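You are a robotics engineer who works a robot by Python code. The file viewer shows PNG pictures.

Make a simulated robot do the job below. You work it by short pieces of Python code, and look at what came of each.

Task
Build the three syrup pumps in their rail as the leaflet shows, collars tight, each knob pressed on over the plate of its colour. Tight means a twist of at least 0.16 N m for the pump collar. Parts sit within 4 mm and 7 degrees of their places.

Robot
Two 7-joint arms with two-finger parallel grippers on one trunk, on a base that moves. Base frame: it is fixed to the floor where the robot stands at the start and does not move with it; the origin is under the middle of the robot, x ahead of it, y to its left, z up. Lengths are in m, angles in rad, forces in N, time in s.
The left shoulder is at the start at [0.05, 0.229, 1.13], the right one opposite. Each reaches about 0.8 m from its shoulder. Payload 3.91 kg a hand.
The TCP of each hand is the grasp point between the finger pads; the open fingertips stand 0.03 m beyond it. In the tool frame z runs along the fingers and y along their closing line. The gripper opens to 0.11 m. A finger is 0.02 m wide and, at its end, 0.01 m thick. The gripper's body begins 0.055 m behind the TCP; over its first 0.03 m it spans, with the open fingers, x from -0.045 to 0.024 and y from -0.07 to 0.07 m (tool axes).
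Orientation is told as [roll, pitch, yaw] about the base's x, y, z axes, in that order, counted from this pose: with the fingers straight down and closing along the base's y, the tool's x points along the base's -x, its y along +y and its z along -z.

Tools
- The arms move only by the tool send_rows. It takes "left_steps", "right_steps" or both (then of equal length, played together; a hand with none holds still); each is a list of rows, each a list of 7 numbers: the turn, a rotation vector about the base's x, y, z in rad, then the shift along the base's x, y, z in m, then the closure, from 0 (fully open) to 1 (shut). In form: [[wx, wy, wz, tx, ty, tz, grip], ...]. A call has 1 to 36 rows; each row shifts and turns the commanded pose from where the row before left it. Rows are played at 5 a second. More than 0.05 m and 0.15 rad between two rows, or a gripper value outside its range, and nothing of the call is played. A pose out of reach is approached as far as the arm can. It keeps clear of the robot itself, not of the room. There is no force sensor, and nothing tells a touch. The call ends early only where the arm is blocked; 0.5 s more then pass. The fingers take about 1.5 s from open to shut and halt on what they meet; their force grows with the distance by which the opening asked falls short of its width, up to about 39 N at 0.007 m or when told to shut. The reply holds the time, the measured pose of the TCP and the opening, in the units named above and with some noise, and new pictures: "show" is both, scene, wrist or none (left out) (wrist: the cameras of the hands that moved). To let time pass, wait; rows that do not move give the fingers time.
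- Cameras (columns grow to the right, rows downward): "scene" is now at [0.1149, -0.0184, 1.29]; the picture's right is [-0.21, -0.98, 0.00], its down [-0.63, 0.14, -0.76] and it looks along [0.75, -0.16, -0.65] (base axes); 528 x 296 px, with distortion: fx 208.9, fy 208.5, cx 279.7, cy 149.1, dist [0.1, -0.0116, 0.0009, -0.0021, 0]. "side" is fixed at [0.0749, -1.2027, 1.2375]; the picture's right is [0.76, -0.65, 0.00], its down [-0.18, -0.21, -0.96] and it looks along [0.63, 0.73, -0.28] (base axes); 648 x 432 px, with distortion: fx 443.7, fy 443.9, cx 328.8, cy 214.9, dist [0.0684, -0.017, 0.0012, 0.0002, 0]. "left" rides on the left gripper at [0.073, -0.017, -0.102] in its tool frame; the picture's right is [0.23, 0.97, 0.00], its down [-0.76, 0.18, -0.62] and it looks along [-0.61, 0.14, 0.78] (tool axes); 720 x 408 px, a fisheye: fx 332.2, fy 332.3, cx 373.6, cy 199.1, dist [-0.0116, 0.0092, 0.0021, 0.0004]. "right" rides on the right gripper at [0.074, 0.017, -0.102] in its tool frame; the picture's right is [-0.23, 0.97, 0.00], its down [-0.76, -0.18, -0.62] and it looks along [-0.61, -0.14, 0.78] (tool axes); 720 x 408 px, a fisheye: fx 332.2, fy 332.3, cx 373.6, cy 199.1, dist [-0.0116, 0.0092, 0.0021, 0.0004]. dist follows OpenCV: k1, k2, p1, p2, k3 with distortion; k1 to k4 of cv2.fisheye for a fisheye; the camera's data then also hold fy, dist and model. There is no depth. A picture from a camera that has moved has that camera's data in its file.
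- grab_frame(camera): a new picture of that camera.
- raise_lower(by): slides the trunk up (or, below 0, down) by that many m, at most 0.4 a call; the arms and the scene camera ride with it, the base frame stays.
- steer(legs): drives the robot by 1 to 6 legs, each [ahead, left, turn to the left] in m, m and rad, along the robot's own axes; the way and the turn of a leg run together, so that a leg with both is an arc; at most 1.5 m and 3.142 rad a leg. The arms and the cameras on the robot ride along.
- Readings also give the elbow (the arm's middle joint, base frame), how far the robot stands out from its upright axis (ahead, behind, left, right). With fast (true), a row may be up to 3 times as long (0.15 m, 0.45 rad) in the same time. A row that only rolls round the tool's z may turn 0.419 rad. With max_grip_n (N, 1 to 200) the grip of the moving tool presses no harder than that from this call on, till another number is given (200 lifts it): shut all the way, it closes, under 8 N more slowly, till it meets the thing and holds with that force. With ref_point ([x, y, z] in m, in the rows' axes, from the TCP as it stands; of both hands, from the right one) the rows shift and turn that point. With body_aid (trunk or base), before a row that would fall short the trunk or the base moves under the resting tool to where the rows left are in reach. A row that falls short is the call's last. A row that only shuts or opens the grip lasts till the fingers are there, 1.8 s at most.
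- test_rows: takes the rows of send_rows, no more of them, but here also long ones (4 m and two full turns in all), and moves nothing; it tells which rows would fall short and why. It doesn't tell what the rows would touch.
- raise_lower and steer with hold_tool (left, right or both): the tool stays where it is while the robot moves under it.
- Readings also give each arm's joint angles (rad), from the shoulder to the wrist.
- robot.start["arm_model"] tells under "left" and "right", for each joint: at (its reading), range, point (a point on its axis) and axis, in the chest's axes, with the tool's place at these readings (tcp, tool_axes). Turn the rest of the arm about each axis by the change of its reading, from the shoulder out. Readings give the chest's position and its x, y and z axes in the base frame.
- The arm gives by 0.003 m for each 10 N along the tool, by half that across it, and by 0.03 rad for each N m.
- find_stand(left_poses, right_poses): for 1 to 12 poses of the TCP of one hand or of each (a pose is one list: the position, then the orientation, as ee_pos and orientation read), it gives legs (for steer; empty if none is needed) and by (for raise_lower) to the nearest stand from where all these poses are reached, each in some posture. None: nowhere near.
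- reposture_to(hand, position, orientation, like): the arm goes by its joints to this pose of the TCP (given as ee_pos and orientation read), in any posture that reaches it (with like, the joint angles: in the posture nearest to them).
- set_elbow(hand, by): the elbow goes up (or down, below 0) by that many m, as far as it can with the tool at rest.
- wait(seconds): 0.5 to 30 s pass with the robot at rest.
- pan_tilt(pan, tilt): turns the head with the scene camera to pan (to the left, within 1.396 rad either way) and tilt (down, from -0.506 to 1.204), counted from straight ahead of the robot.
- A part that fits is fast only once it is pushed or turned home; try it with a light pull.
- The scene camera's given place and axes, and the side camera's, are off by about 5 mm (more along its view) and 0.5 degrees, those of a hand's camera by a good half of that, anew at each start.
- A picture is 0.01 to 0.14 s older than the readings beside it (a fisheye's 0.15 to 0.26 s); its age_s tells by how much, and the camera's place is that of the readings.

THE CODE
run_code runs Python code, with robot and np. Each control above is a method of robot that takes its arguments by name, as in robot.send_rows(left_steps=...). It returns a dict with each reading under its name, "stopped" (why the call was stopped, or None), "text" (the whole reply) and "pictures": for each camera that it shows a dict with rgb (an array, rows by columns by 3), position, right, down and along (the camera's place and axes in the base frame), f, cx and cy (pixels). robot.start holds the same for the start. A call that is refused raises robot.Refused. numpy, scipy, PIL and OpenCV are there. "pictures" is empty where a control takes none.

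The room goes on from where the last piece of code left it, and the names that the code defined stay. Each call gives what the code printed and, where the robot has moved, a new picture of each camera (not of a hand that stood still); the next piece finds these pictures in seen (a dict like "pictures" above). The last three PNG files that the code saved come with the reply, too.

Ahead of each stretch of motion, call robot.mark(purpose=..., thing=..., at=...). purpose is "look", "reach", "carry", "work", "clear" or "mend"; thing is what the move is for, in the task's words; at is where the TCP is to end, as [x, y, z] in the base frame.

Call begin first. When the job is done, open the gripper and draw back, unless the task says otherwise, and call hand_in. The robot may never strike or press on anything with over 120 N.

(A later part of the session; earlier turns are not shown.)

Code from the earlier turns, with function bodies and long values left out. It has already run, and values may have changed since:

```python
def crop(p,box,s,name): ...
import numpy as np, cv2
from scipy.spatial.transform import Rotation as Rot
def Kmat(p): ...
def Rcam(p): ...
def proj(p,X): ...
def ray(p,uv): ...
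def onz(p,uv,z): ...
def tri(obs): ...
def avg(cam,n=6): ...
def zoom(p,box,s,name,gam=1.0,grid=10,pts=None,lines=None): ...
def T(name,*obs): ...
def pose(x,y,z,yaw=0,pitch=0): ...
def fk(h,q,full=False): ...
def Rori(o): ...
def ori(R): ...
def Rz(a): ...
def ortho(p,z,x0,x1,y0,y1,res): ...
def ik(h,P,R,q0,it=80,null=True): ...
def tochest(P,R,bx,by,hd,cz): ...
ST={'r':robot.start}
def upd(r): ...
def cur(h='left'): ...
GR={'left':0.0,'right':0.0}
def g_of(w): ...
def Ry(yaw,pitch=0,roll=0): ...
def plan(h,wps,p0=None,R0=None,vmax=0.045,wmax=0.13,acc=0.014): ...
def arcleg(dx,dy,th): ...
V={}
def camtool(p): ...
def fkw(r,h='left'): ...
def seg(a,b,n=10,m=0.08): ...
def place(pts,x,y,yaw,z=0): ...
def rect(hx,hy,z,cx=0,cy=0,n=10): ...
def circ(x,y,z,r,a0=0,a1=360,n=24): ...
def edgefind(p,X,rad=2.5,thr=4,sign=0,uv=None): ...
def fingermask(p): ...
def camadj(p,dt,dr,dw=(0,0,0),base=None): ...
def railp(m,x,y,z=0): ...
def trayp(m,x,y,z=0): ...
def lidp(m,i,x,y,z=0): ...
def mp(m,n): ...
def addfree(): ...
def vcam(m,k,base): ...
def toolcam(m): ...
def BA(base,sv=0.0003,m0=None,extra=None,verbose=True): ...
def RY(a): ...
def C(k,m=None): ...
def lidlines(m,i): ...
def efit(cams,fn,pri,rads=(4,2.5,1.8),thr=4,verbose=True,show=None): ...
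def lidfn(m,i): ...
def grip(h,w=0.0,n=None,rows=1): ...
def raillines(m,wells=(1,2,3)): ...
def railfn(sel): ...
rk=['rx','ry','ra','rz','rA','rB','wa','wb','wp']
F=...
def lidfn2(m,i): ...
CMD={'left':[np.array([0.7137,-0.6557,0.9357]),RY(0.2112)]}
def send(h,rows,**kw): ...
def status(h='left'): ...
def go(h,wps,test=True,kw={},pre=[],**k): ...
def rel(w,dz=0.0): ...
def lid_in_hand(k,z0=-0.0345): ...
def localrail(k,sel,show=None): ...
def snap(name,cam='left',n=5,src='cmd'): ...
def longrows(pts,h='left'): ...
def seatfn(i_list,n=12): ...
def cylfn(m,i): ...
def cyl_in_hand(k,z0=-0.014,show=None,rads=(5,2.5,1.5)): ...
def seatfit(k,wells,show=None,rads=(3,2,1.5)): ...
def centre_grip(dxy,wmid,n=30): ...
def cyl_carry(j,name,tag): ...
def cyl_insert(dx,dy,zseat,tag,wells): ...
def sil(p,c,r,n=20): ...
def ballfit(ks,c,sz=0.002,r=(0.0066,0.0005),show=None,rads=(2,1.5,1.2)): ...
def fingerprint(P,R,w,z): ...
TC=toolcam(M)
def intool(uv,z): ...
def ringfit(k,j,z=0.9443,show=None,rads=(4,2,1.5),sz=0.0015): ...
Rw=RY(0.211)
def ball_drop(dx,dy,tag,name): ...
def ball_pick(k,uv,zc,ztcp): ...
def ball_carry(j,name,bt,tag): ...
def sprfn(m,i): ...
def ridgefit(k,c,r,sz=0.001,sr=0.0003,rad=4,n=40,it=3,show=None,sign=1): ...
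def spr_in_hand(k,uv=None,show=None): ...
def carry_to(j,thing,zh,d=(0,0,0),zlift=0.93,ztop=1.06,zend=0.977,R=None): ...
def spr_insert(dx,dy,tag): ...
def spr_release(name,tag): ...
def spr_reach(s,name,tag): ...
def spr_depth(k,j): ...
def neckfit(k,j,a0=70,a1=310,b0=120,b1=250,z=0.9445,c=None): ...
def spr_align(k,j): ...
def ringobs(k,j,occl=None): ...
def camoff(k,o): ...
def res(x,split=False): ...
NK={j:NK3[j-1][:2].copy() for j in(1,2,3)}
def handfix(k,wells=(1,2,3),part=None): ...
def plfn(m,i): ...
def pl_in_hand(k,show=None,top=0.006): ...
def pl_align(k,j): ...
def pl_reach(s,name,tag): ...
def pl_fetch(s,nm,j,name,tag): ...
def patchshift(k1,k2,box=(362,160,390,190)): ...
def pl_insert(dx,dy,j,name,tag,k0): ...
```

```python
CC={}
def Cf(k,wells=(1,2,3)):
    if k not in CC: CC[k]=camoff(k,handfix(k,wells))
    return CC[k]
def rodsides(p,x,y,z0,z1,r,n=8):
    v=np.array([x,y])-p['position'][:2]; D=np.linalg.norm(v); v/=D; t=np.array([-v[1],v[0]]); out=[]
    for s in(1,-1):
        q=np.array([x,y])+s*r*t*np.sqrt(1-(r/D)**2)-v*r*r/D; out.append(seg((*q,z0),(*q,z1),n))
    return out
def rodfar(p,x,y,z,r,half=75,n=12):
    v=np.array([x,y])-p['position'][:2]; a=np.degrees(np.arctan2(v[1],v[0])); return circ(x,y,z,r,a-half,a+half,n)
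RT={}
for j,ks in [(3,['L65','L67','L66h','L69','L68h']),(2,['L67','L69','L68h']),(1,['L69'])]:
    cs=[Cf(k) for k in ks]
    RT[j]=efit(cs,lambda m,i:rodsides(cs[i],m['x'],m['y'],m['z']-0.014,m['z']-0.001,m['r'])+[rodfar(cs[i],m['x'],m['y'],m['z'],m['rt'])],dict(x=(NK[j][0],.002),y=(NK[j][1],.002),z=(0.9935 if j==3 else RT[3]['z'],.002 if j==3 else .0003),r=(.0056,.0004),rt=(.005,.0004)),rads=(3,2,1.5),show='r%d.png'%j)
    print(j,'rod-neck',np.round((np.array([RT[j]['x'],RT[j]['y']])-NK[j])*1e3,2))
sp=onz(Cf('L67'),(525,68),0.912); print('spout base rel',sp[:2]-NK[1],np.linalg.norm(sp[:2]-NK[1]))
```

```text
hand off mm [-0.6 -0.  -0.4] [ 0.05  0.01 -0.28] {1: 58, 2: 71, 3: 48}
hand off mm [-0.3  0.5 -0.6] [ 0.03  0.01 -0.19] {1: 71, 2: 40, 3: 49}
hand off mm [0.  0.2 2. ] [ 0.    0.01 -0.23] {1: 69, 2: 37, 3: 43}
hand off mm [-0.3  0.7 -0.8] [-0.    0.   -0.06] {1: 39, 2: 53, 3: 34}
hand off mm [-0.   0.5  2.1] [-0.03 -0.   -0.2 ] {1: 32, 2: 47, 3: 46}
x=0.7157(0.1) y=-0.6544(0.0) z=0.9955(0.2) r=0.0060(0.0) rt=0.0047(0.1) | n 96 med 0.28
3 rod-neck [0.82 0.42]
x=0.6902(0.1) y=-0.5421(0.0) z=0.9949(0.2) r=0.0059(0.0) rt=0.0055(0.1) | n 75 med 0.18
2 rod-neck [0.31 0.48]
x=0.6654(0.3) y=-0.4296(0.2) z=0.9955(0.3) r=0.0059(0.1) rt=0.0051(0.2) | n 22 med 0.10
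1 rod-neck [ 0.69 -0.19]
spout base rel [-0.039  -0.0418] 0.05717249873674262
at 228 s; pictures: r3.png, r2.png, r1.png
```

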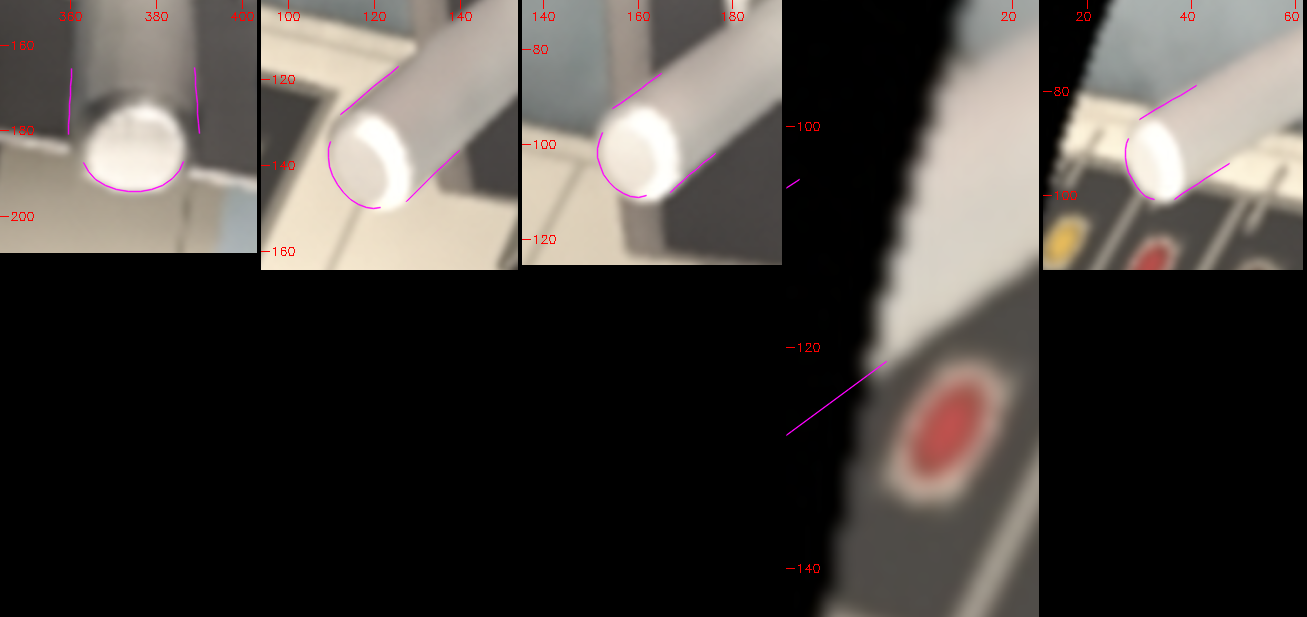

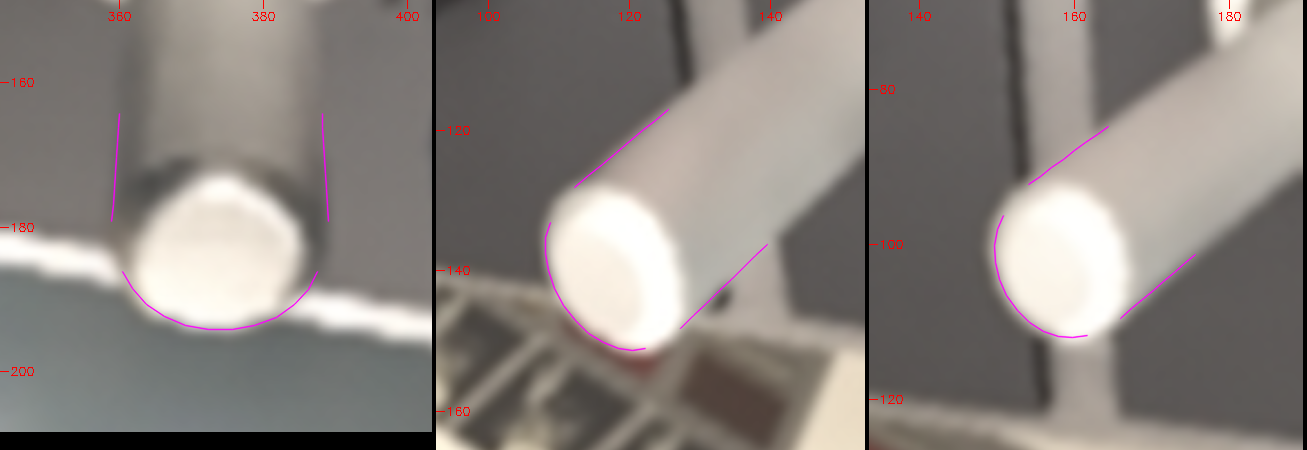

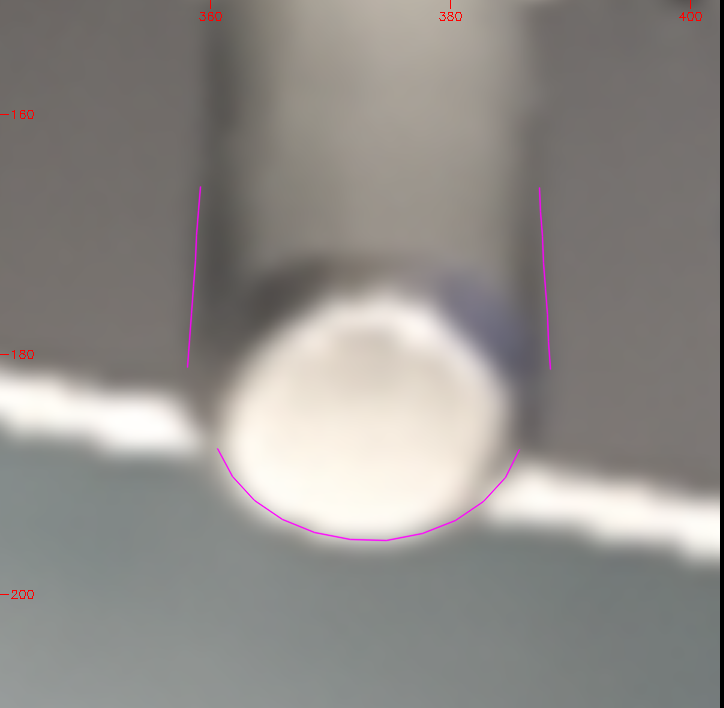

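```python
def col_in_hand(k,show=None,top=0.014,rads=(6,3,1.5)):
    p=V[k]; t=p['tcp']; zt=t[2]-top
    g=efit([C(k)],lambda m,i:[(circ(m['x'],m['y'],m['z'],m['ri'],n=24),0),(circ(m['x'],m['y'],m['z'],m['ro'],n=48),0)],dict(x=(t[0],.003),y=(t[1],.003),z=(zt,.002),ri=(.006,.0005),ro=(.024,.0002)),rads=rads,thr=8)
    d=p['Rt'].T@(np.array([g['x'],g['y'],g['z']])-t); print('collar top in tool',d)
    if show: zoom(p,(295,80,455,230),6,show,gam=1.6,grid=20,lines=[proj(C(k),circ(g['x'],g['y'],g['z'],r,0,359.9,40)) for r in(g['ri'],g['ro'])])
    return d
def col_reach(s,name,tag,zup=1.055,R=None):
    p0=CMD['left'][0]; R=Ry(5) if R is None else R
    robot.mark(purpose='reach',thing='pump collar (%s one on the tray)'%name,at=[*s,0.827])
    via=[dict(p=[0.67,-0.37,zup],R=R,b=0.05)] if p0[1]<-0.5 else []
    go('left',[dict(p=[p0[0],p0[1],1.032],b=0,v=0.025),dict(p=[p0[0],p0[1],zup],b=0.02),*via,dict(p=[s[0],s[1],0.985],R=R,w=0.064,b=0.05),dict(p=[*s,0.862],b=0),dict(p=[*s,0.8262],v=0.01)])
    p=snap(tag); return col_in_hand(tag,show='a.png')
d=col_reach(np.array([0.6655,-0.2137]),'right','L70')
```

```text
t 231.4 left pos [ 0.6634 -0.2128  0.8278] ori [-0.11  0.06  4.87] w 0.0644 q [ 0.79  1.6  -1.51  2.06  1.21 -0.93  1.44] | meas-cmd mm [-2.1  0.9  1.6] deg [-0.12  0.05 -0.13] stopped None
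x=0.6679(0.5) y=-0.2145(0.2) z=0.8065(0.9) ri=0.0067(0.1) ro=0.0236(0.2) | n 71 med 0.28
collar top in tool [-0.0028 -0.0011  0.0201]
at 231 s; pictures: scene, left, side, a.png
```

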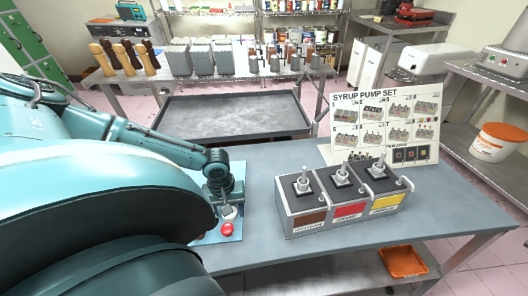

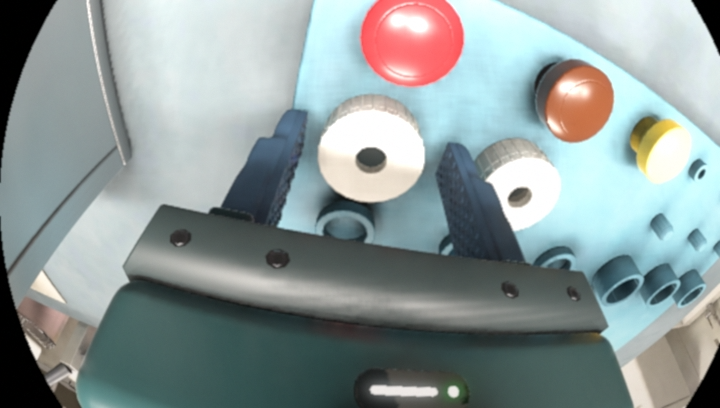

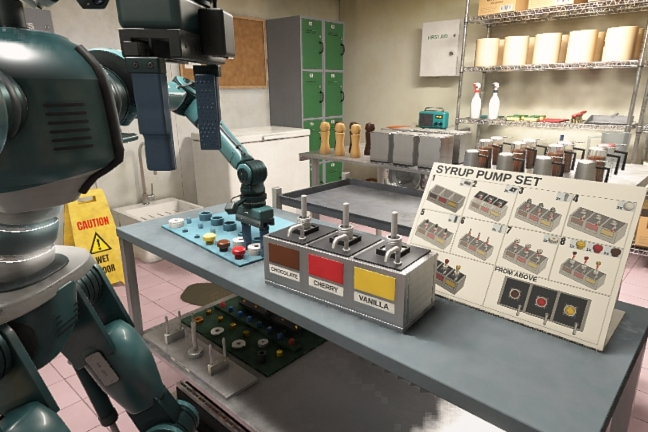

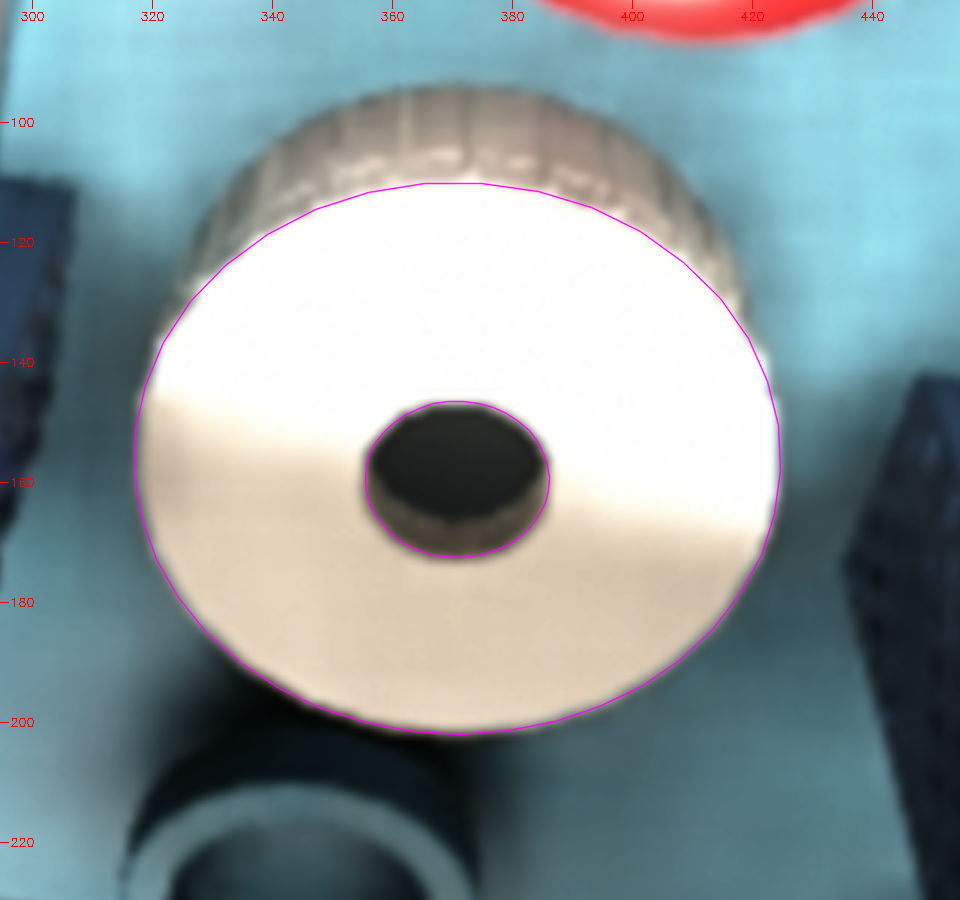

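```python
ks=['L60','L66','L70','L68']
def cfn(m,i):
    o=np.array([m['dx%d'%i],m['dy%d'%i],m['dz%d'%i]]); out=[]
    for n in '23':
        if n=='3' and i in(3,): continue
        out+=[circ(m['x'+n],m['y'+n],m['z'],m['ri'],n=16)-o,circ(m['x'+n],m['y'+n],m['z'],m['ro'],n=40)-o]
    return out
pri=dict(x2=(0.6622,.0005),y2=(-0.1381,.0003),x3=(0.666,.0005),y3=(-0.2137,.0003),z=(.813,.001),ri=(.0064,.0005),ro=(.023,.0005))
for i in range(4):
    for a in 'xyz': pri['d%s%d'%(a,i)]=(0,.0015)
g=efit([C(k) for k in ks],cfn,pri,rads=(5,3,1.5),thr=8,show='a.png')
t=V['L70']['tcp']+[g['dx2'],g['dy2'],g['dz2']]; print(V['L70']['Rt'].T@(np.array([g['x3'],g['y3'],g['z']])-t))
```

```text
x2=0.6623(0.3) y2=-0.1382(0.3) x3=0.6659(0.3) y3=-0.2137(0.3) z=0.8119(0.7) ri=0.0063(0.0) ro=0.0232(0.1) dx0=0.0001(0.3) dy0=0.0012(0.3) dz0=-0.0007(0.8) dx1=0.0000(0.3) dy1=0.0002(0.2) dz1=0.0008(0.8) dx2=-0.0001(0.4) dy2=0.0013(0.3) dz2=0.0022(0.7) dx3=0.0001(0.5) dy3=-0.0005(0.5) dz3=0.0001(1.4) | n 208 med 0.22
[-0.0008 -0.0015  0.0168]
at 231 s; pictures: a.png
```

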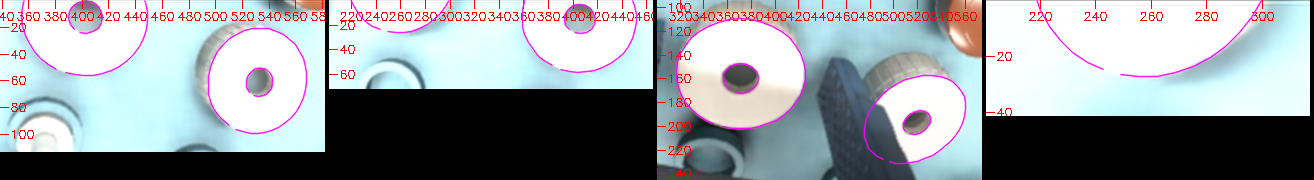

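```python
def col_in_hand(k,show=None,top=0.0155,rads=(6,3,1.5),sz=0.0015,hole=True):
    p=V[k]; t=p['tcp']; Rt=p['Rt']; q=dict(p); q.update({a:TC[a] for a in('position','right','down','along')})
    g=efit([q],lambda m,i:([circ(m['x'],m['y'],m['z'],m['ri'],n=24)] if hole else [])+[circ(m['x'],m['y'],m['z'],m['ro'],n=48)],dict(x=(0,.003),y=(0,.003),z=(top,sz),ri=(.0064,.0002),ro=(.02315,.00005)),rads=rads,thr=8,verbose=False)
    d=np.array([g['x'],g['y'],g['z']]); print('collar top in tool',d,'ri %.4f'%g['ri'])
    if show: zoom(p,(295,80,455,230),6,show,gam=1.6,grid=20,lines=[proj(q,circ(*d,r,0,359.9,40)) for r in(g['ri'],g['ro'])])
    return d
d=col_in_hand('L70')
m_=V['L70']['Rt']@[-0.0007,-0.0016,0]
send('left',[[0,0,0,float(m_[0]),float(m_[1]),-0.0013,g_of(0.058)],[0,0,0,0,0,0,1.0]],max_grip_n=20)
p=snap('L71'); dc=col_in_hand('L71',show='b.png'); assert 0.044<p['w']<0.050
def col_carry(j,name,dc,R=None):
    R=Rw if R is None else R
    t=np.array([RT[j]['x'],RT[j]['y']])-(R@dc)[:2]
    robot.mark(purpose='carry',thing='pump collar onto the %s cylinder'%name,at=[*t,0.97])
    p0=CMD['left'][0]
    via=[dict(p=[0.665,-0.34,1.05],R=R,b=0.07)] if j>1 else []
    go('left',[dict(p=[p0[0],p0[1],0.86],v=0.02,b=0),dict(p=[p0[0],p0[1],1.0],b=0.05),*via,dict(p=[*t,1.052],R=R,b=0.012),dict(p=[*t,1.0215],v=0.008)],acc=0.01)
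col_carry(3,'vanilla',dc)
p=snap('L72'); dc=col_in_hand('L72',show='a.png'); o=handfix('L72',(1,2))
print('collar',p['tcp']+o[:3]+Rot.from_rotvec(o[3:]).as_matrix()@p['Rt']@dc,'rod',RT[3])
zoom(snap('sd16','side',8),(365,185,425,260),12,'c.png')
```

```text
collar top in tool [-0.0013 -0.0015  0.0175] ri 0.0066
t 232.7 left pos [ 0.6652 -0.2139  0.8284] ori [ 0.   -0.11  4.93] w 0.0453 q [ 0.79  1.6  -1.51  2.05  1.2  -0.94  1.45] | meas-cmd mm [-1.1  1.3  3.5] deg [ 0.01 -0.11 -0.07] stopped None
collar top in tool [-0.0008  0.0004  0.0132] ri 0.0065
t 237.5 left pos [ 0.7136 -0.6539  1.0226] ori [ 0.   -0.11 12.26] w 0.0453 q [ 1.46  0.27 -1.29  0.88  1.32 -1.7   1.58] | meas-cmd mm [-1.5  1.   1.1] deg [ 0.02 -0.11  0.17] stopped None
collar top in tool [-0.001   0.0004  0.0134] ri 0.0066
hand off mm [0.1 0.7 2.1] [0.03 0.01 0.11] {1: 52, 2: 61}
collar [ 0.7158 -0.6535  1.0105] rod {'x': np.float64(0.7157415153519291), 'y': np.float64(-0.6544305428152251), 'z': np.float64(0.9954886465235573), 'r': np.float64(0.005968361172111888), 'rt': np.float64(0.004674432731948144)}
at 237 s; pictures: scene, left, side, b.png, a.png, c.png
```

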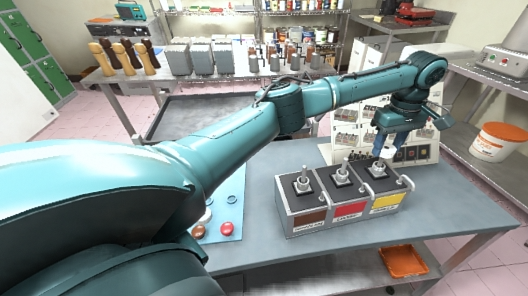

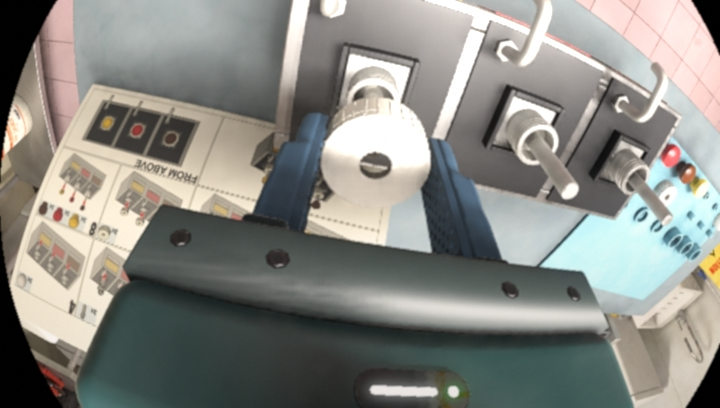

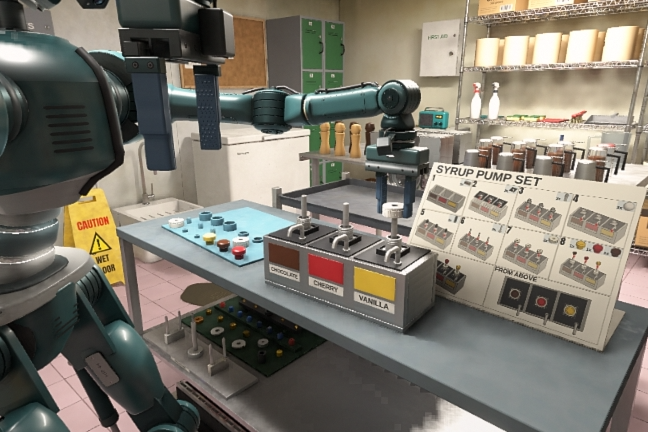

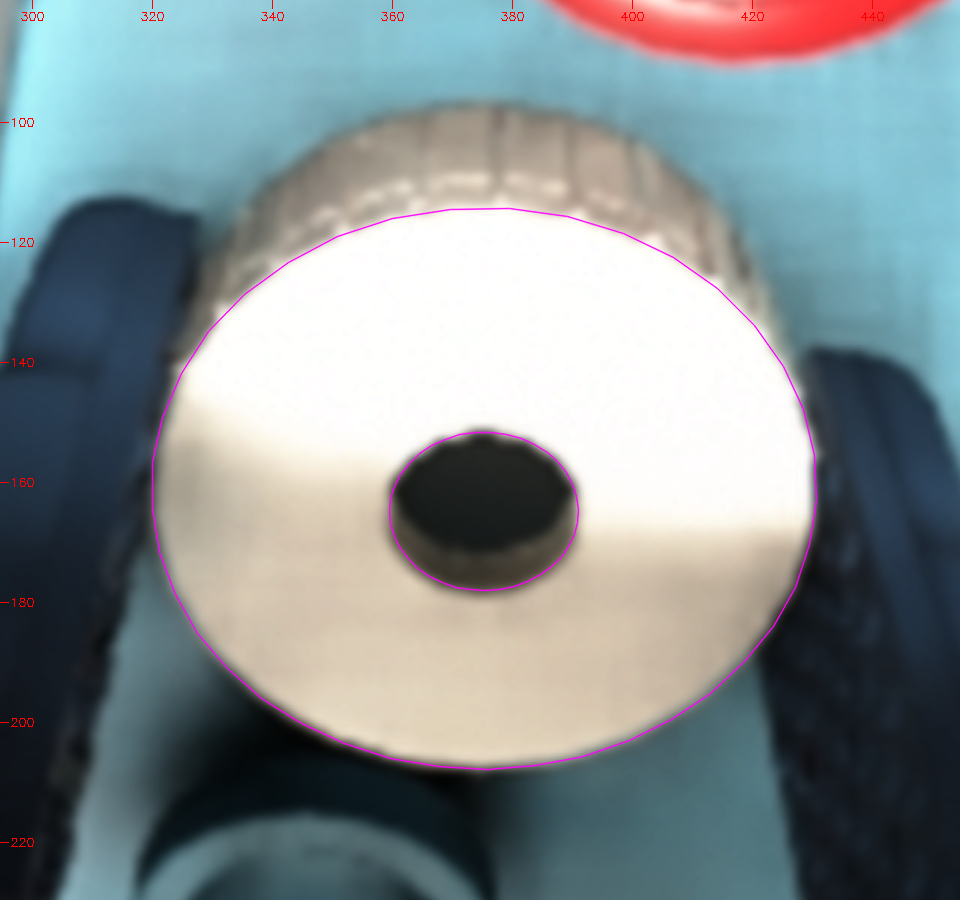

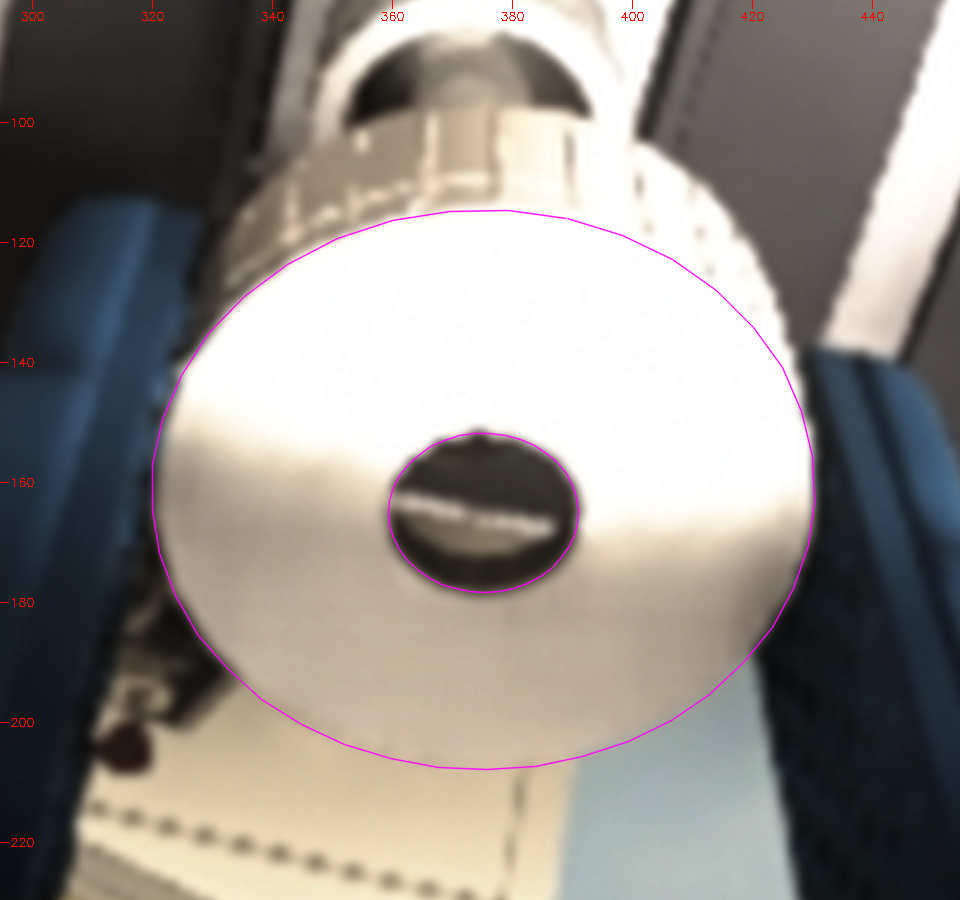

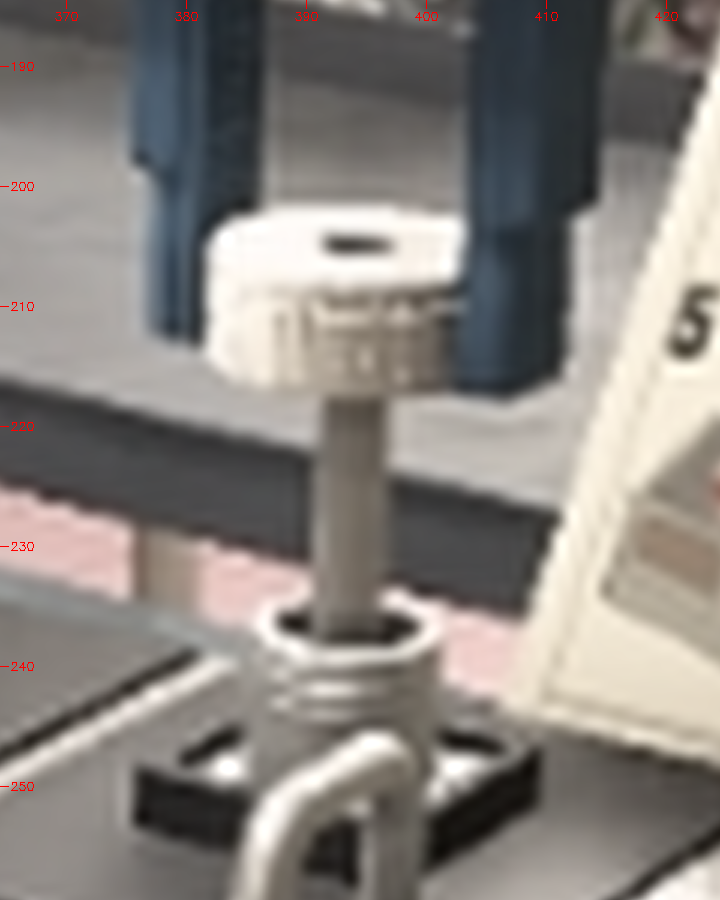

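```python
print(CMD['left'][0], ori(CMD['left'][1]))
print(ST['r']['text'][:1500])
snap('L73')
snap('S73',cam='side')
from PIL import Image
Image.fromarray(V['L73']['rgb']).resize((1440,816),Image.LANCZOS).save('a.png')
Image.fromarray(V['S73']['rgb']).resize((1296,864),Image.LANCZOS).save('b.png')
```

```text
[ 0.7151 -0.6549  1.0215] [0.    0.    0.211]
t: 237.5
left_ee_pos: [0.7136, -0.6539, 1.0226]
left_orientation: [0.0, -0.002, 0.214]
left_width: 0.0453
left_joint angles: [1.464, 0.272, -1.286, 0.883, 1.323, -1.7, 1.576]
left_elbow: [0.6341, -0.3671, 1.1812]
right_ee_pos: [0.2492, -0.8001, 1.2002]
right_orientation: [-0.001, 0.0, -0.782]
right_width: 0.11
right_joint angles: [-0.339, 2.302, 0.6, 1.897, -0.878, 1.484, -2.499]
right_elbow: [-0.0449, -0.7449, 1.4048]
left joints allow a turn about the tool's z of: [4.538, -1.396]
trunk travel left (down, up): [-0.428, 0.075]
robot x, y, heading: [0.1753, -0.3273, -0.787]
stands out: [0.673, 0.295, 0.364, 0.527]
chest position: [0.1758, -0.3259, 1.2062]
chest axes: [[0.7088, -0.7054, -0.0001], [0.7054, 0.7088, -0.0001], [0.0001, 0.0, 1.0]]
head pan, tilt: [0.75, 0.681]
at 237 s; pictures: a.png, b.png
```

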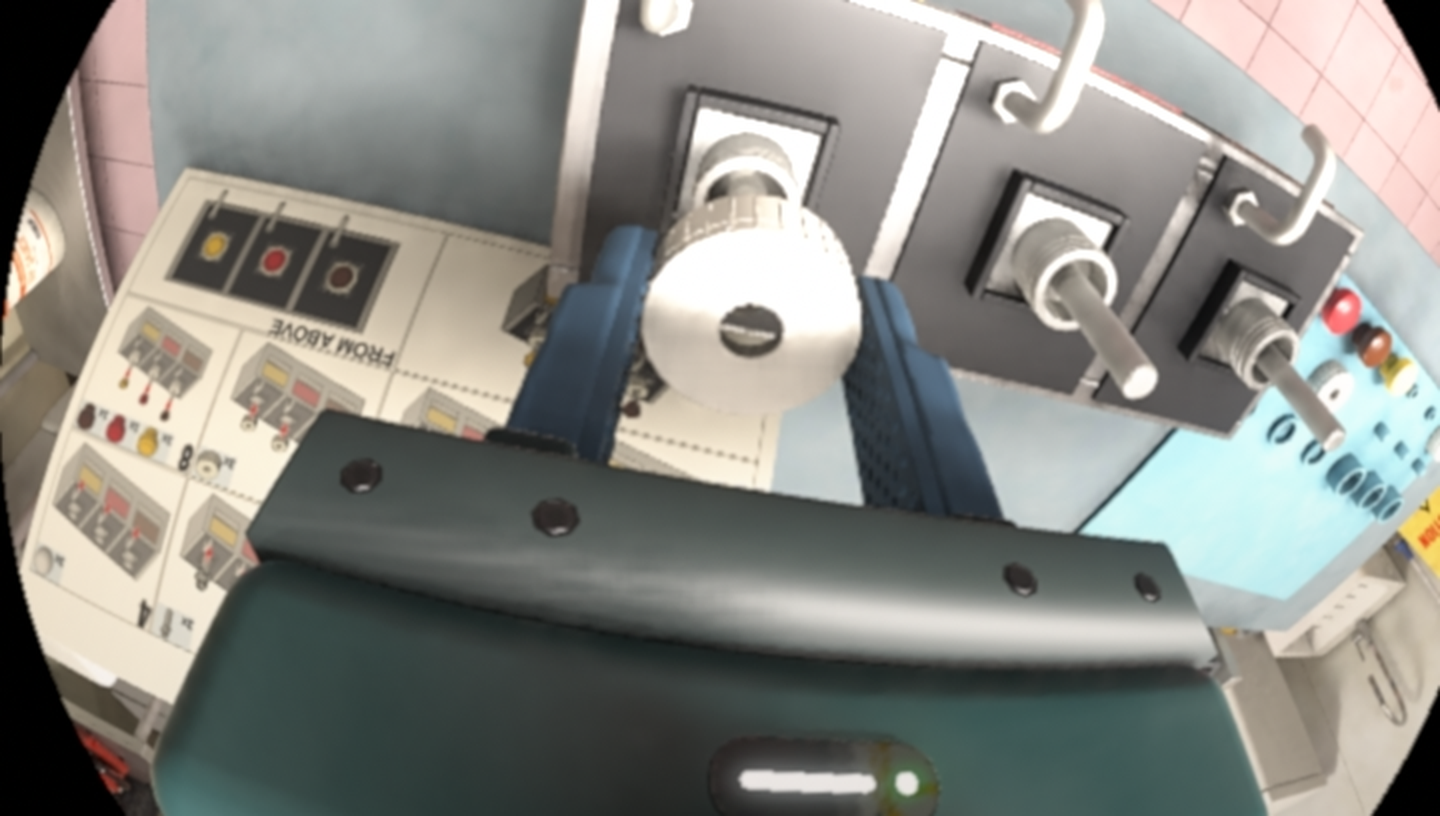

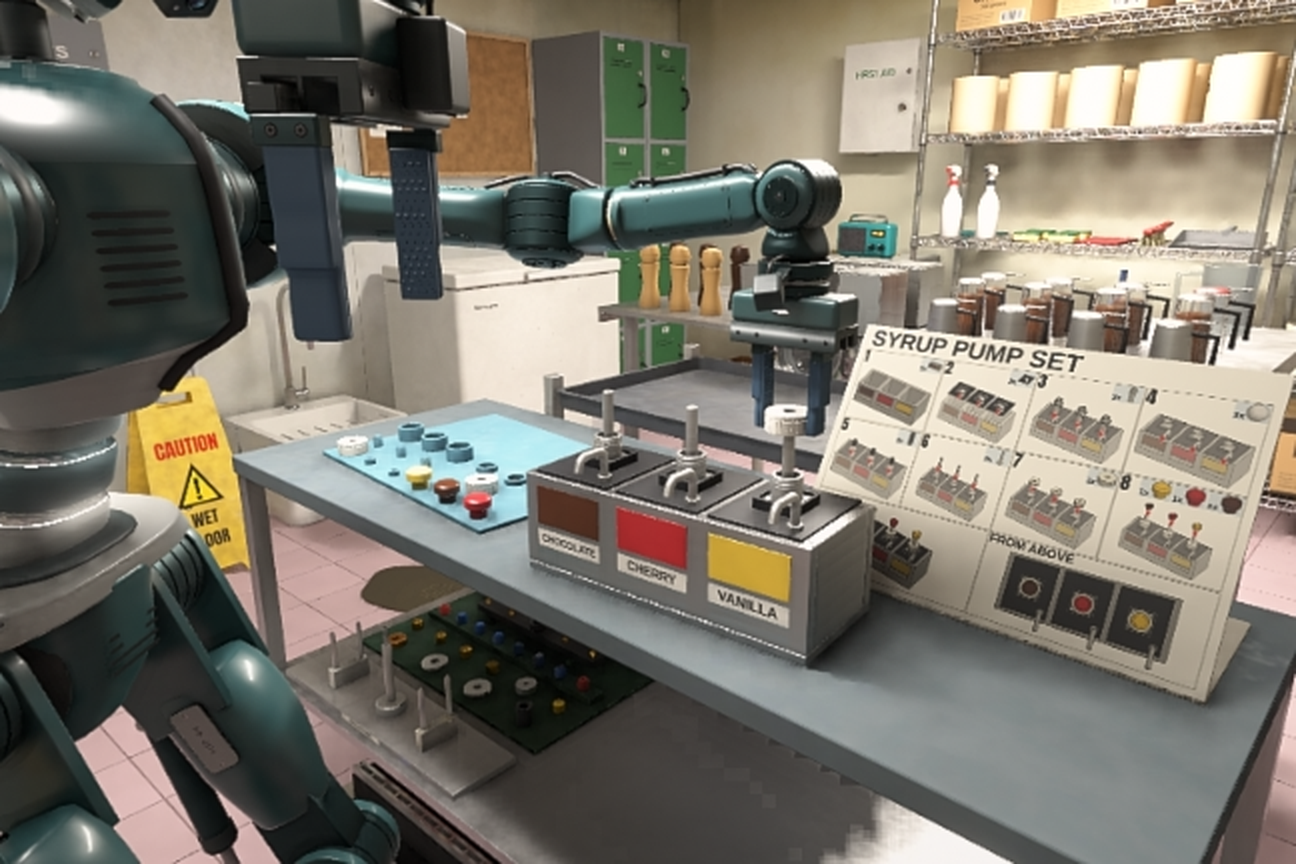

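```python
p0=CMD['left'][0].copy()
go('left',[dict(p=[p0[0]-0.0002,p0[1]-0.0009,1.015],v=0.004,b=0),dict(p=[p0[0]-0.0002,p0[1]-0.0009,1.003],v=0.003)],acc=0.003)
p=snap('L74'); d=col_in_hand('L74',show='a.png'); print(p['ee'],p['cmd'])
zoom(p,(295,40,455,230),6,'b.png',gam=1.6,grid=20)
```

```text
t 239.0 left pos [ 0.7148 -0.6557  1.0039] ori [ 0.11 -0.17 12.2 ] w 0.0453 q [ 1.43  0.27 -1.29  0.88  1.31 -1.67  1.57] | meas-cmd mm [-0.1  0.1  0.9] deg [ 0.15 -0.14  0.11] stopped None
collar top in tool [-0.0011  0.0004  0.0137] ri 0.0066
[ 0.7148 -0.6557  1.0039] [ 0.7149 -0.6558  1.003 ]
at 239 s; pictures: scene, left, side, a.png, b.png
```

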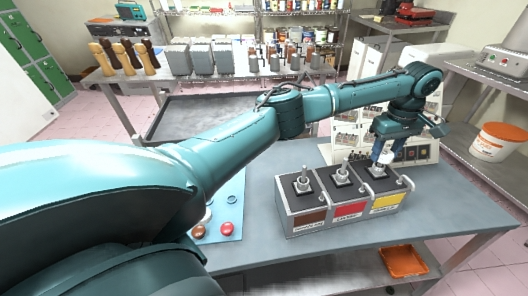

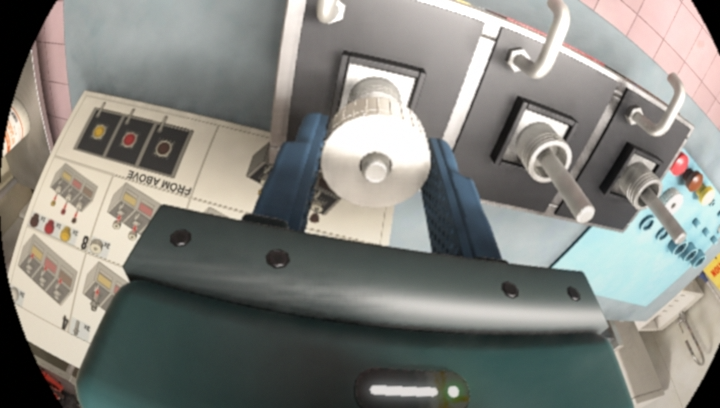

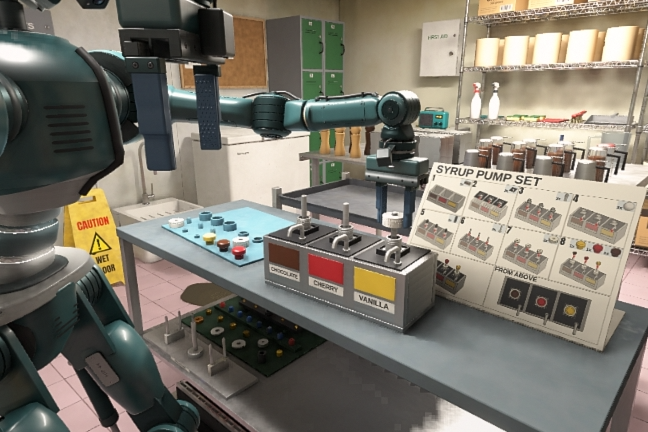

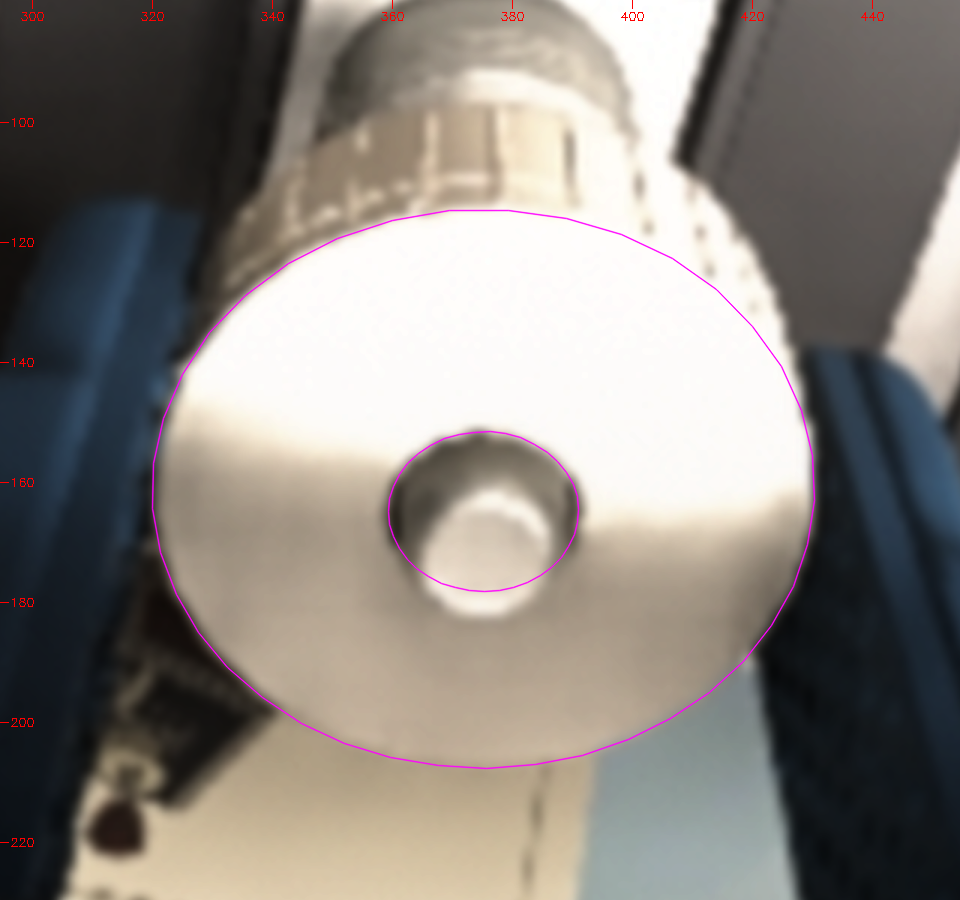

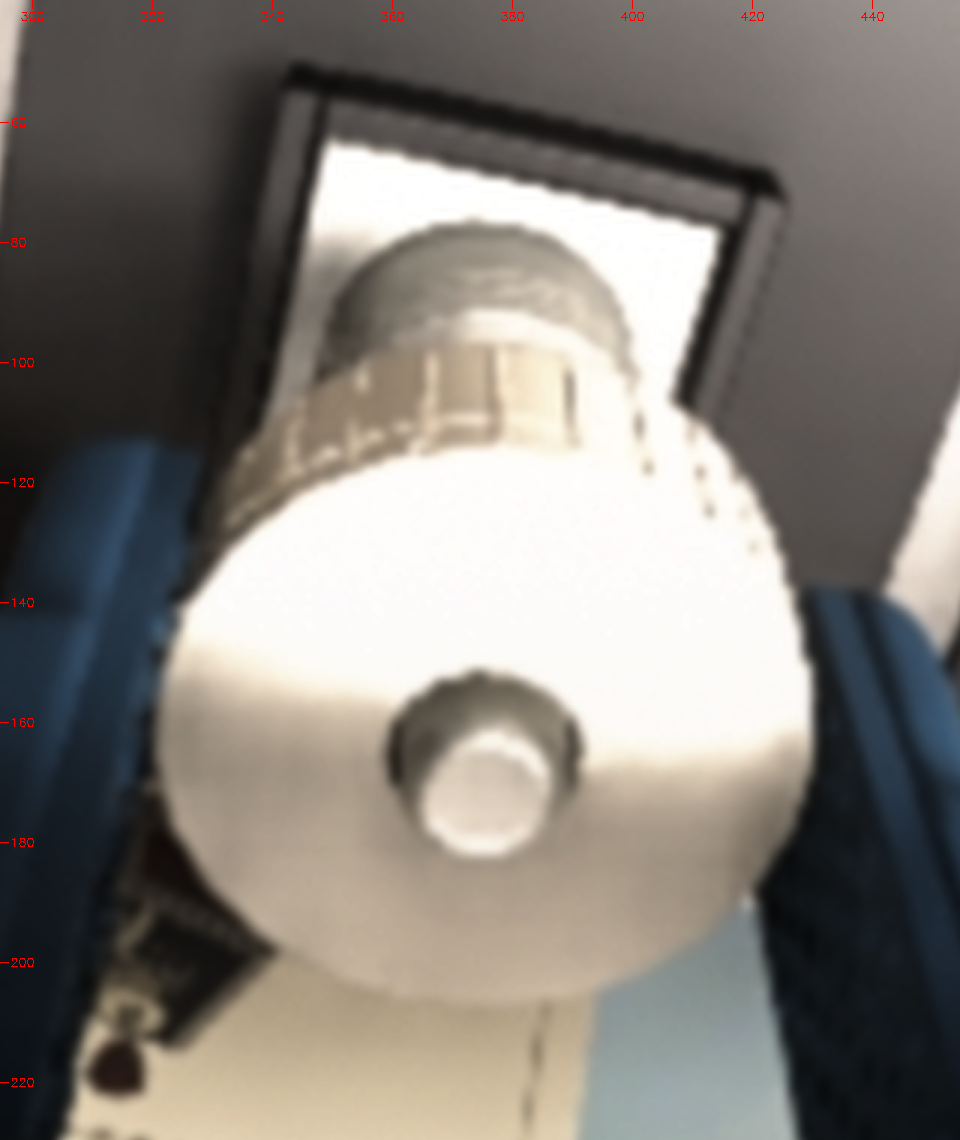

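```python
o=handfix('L74',(1,2)); o2=handfix('L73',(1,2))
for k in ['L73','L74']:
    p=V[k]; print(k,p['tcp'],p['cmd'],p['ee'])
f=seatfit('L74',(3,),show='a.png'); print({k:round(F[k],4) for k in rk[:4]})
f=seatfit('L73',(3,)); 
def rod_in_hand(k,z0,show=None,xy=(-0.001,0.0004)):
    p=V[k]; q=dict(p); q.update({a:TC[a] for a in('position','right','down','along')})
    return q
q=rod_in_hand('L74',0)
print(TC)
```

```text
hand off mm [-0.3  0.6  0.8] [0.01 0.   0.27] {1: 51, 2: 60}
hand off mm [0.1 0.7 2.1] [0.03 0.01 0.11] {1: 52, 2: 61}
L73 [ 0.7148 -0.6547  1.0217] [ 0.7151 -0.6549  1.0215] [ 0.7136 -0.6539  1.0226]
L74 [ 0.7149 -0.6558  1.0032] [ 0.7149 -0.6558  1.003 ] [ 0.7148 -0.6557  1.0039]
rx=0.6890(0.4) ry=-0.5425(0.1) ra=0.2102(3.3) rz=0.9046(0.3) | n 24 med 0.13
{'rx': np.float64(0.6887), 'ry': np.float64(-0.5426), 'ra': np.float64(0.2109), 'rz': np.float64(0.9067)}
rx=0.6907(0.4) ry=-0.5426(0.1) ra=0.2134(3.4) rz=0.9039(0.3) | n 28 med 0.21
{'position': array([ 0.0721, -0.0175, -0.1031]), 'right': array([ 0.2271,  0.9739, -0.0018]), 'down': array([-0.7603,  0.1761, -0.6252]), 'along': array([-0.6086,  0.1433,  0.7805]), 'f': 332.2, 'cx': 373.6, 'cy': 199.1, 'fy': 332.3, 'dist': array([-0.0116,  0.0092,  0.0021,  0.0004]), 'model': 'fisheye', 'age_s': 0.204, 'rgb': array([[[0, 1, 0],
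        [0, 0, 0],
        [0, 1, 0],
        ...,
        [0, 0, 0],
        [0, 0, 0],
        [0, 0, 0]],

       [[0, 0, 0],
        [0, 0, 0],
        [1, 1, 1],
        ...,
        [1, 0, 0],
        [0, 0, 0],
        [0, 0, 1]],

       [[0, 1, 1],
        [0, 0, 0],
        [1, 1, 0],
        ...,
        [0, 0, 0],
        [0, 0, 0],
        [0, 0, 0]],

       ...,

       [[1, 1, 0],
        [0, 1, 1],
        [0, 0, 0],
        ...,
        [0, 0, 0],
        [1, 0, 0],
        [1, 1, 1]],

       [[0, 0, 0],
        [0, 0, 0],
        [1, 1, 1],
        ...,
        [0, 0, 0],
        [0, 0, 0],
        [0, 0, 0]],

       [[0, 0, 0],
        [0, 0, 0],
        [0, 0, 0],
        ...,
        [0, 0, 0],
        [0, 0, 0],
        [1, 1, 1]]], shape=(408, 720, 3), dtype=uint8), 'cam': 'left', 'tcp': array([ 0.7459, -0.1695,  0.9986]), 'Rt': array([[-0.9984, -0.056 , -0.0019],
       [-0.056 ,  0.9984, -0.0011],
       [ 0.002 , -0.001 , -1.    ]]), 'w': 0.0804}
at 239 s; pictures: a.png
```

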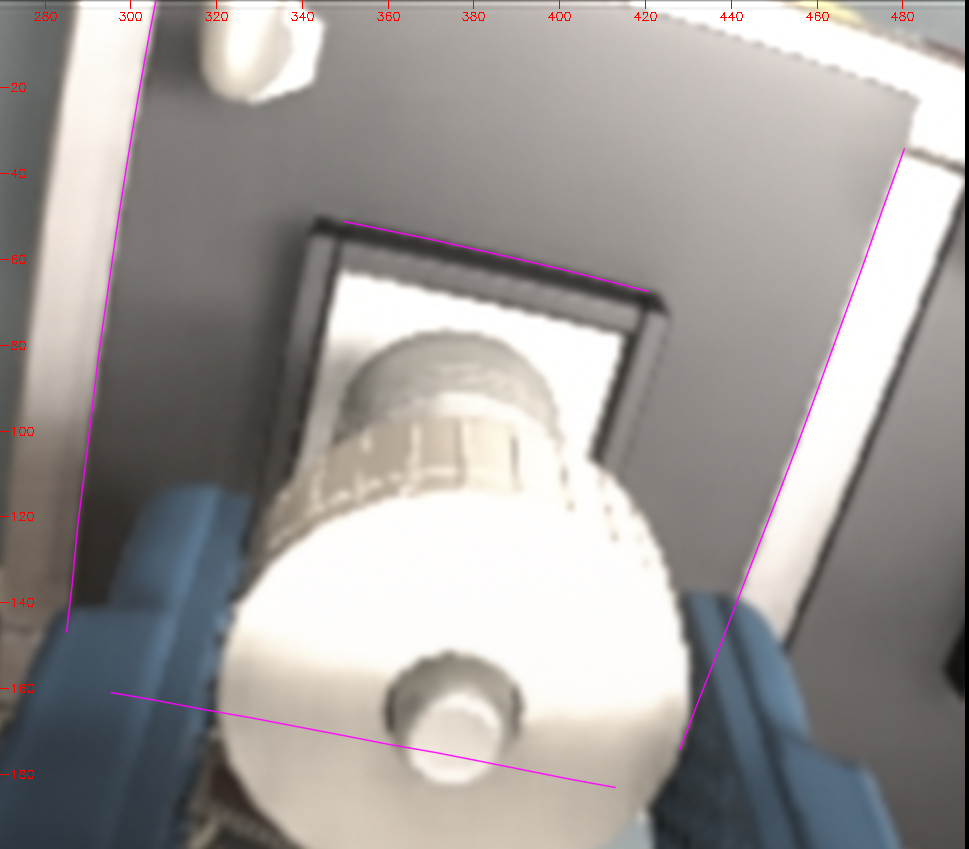

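```python
def turn_rows(ang,dz=0.0,dxy=(0,0),dc=np.zeros(3),step=0.14,g=None,ramp=0.05,R0=None,vz=None):
    """turn about the vertical axis through the tool point dc; ang>0 = anticlockwise from above"""
    R=CMD['left'][1] if R0 is None else R0
    A=abs(ang); s=[]; 
    n=1
    while True:
        k=np.arange(n); w=np.minimum(np.minimum((k+1)*ramp,(n-k)*ramp),step)
        if w.sum()>=A: break
        n+=1
    fr=w/w.sum(); rows=[]; c=R@np.array([dc[0],dc[1],0]); G=GR['left'] if g is None else g
    for f in fr:
        a=ang*f; c2=Rot.from_rotvec([0,0,a]).as_matrix()@c; d=c-c2; c=c2
        rows.append([0,0,float(a),float(d[0]+dxy[0]*f),float(d[1]+dxy[1]*f),float(dz*f),float(G)])
    return rows
dc=np.array([-0.001,0.0004,0.0135])
r1=turn_rows(1.22,dz=0.979-CMD['left'][0][2],dxy=(-0.0006,-0.0003),dc=dc)
r2=[[0,0,0,0,0,-0.002,1.0]]*4
print(len(r1),robot.test_rows(left_steps=r1+r2)['text'])
send('left',r1+r2)
print(ST['r']['text'][:600])
p=snap('L75'); d=col_in_hand('L75',hole=False); print(p['ee'],p['cmd'])
zoom(p,(275,30,475,240),5,'a.png',gam=1.6,grid=20)
s=snap('S75',cam='side'); zoom(s,(360,190,430,270),10,'b.png',grid=10)
```

```text
11 every row is in reach
t 242.3 left pos [ 0.7152 -0.6568  0.9732] ori [ 0.06  0.11 82.28] w 0.0453 q [ 1.35  0.25 -1.21  0.85  1.2  -1.65  2.77] | meas-cmd mm [-0.2 -0.2  2.2] deg [-0.11  0.07  0.29] stopped None
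t: 242.3
left_ee_pos: [0.7152, -0.6568, 0.9732]
left_orientation: [0.001, 0.002, 1.436]
left_width: 0.0453
left_joint angles: [1.346, 0.25, -1.21, 0.852, 1.204, -1.649, 2.766]
left_elbow: [0.6263, -0.3696, 1.1444]
right_ee_pos: [0.2493, -0.8001, 1.2]
right_orientation: [-0.001, 0.0, -0.782]
right_width: 0.11
right_joint angles: [-0.34, 2.3, 0.599, 1.901, -0.881, 1.48, -2.498]
right_elbow: [-0.0469, -0.7429, 1.4073]
left joints allow a turn about the tool's z of: [5.76, -0.175]
trunk travel left (down, up): [-0.428, 0.075]
robot x, y, heading: [0.1753, -0.3273, -0.787]
stands out: [0.698, 0.295
collar top in tool [-0.0014  0.0005  0.0138] ri 0.0064
[ 0.7152 -0.6568  0.9732] [ 0.7154 -0.6566  0.971 ]
at 242 s; pictures: scene, left, side, a.png, b.png
```

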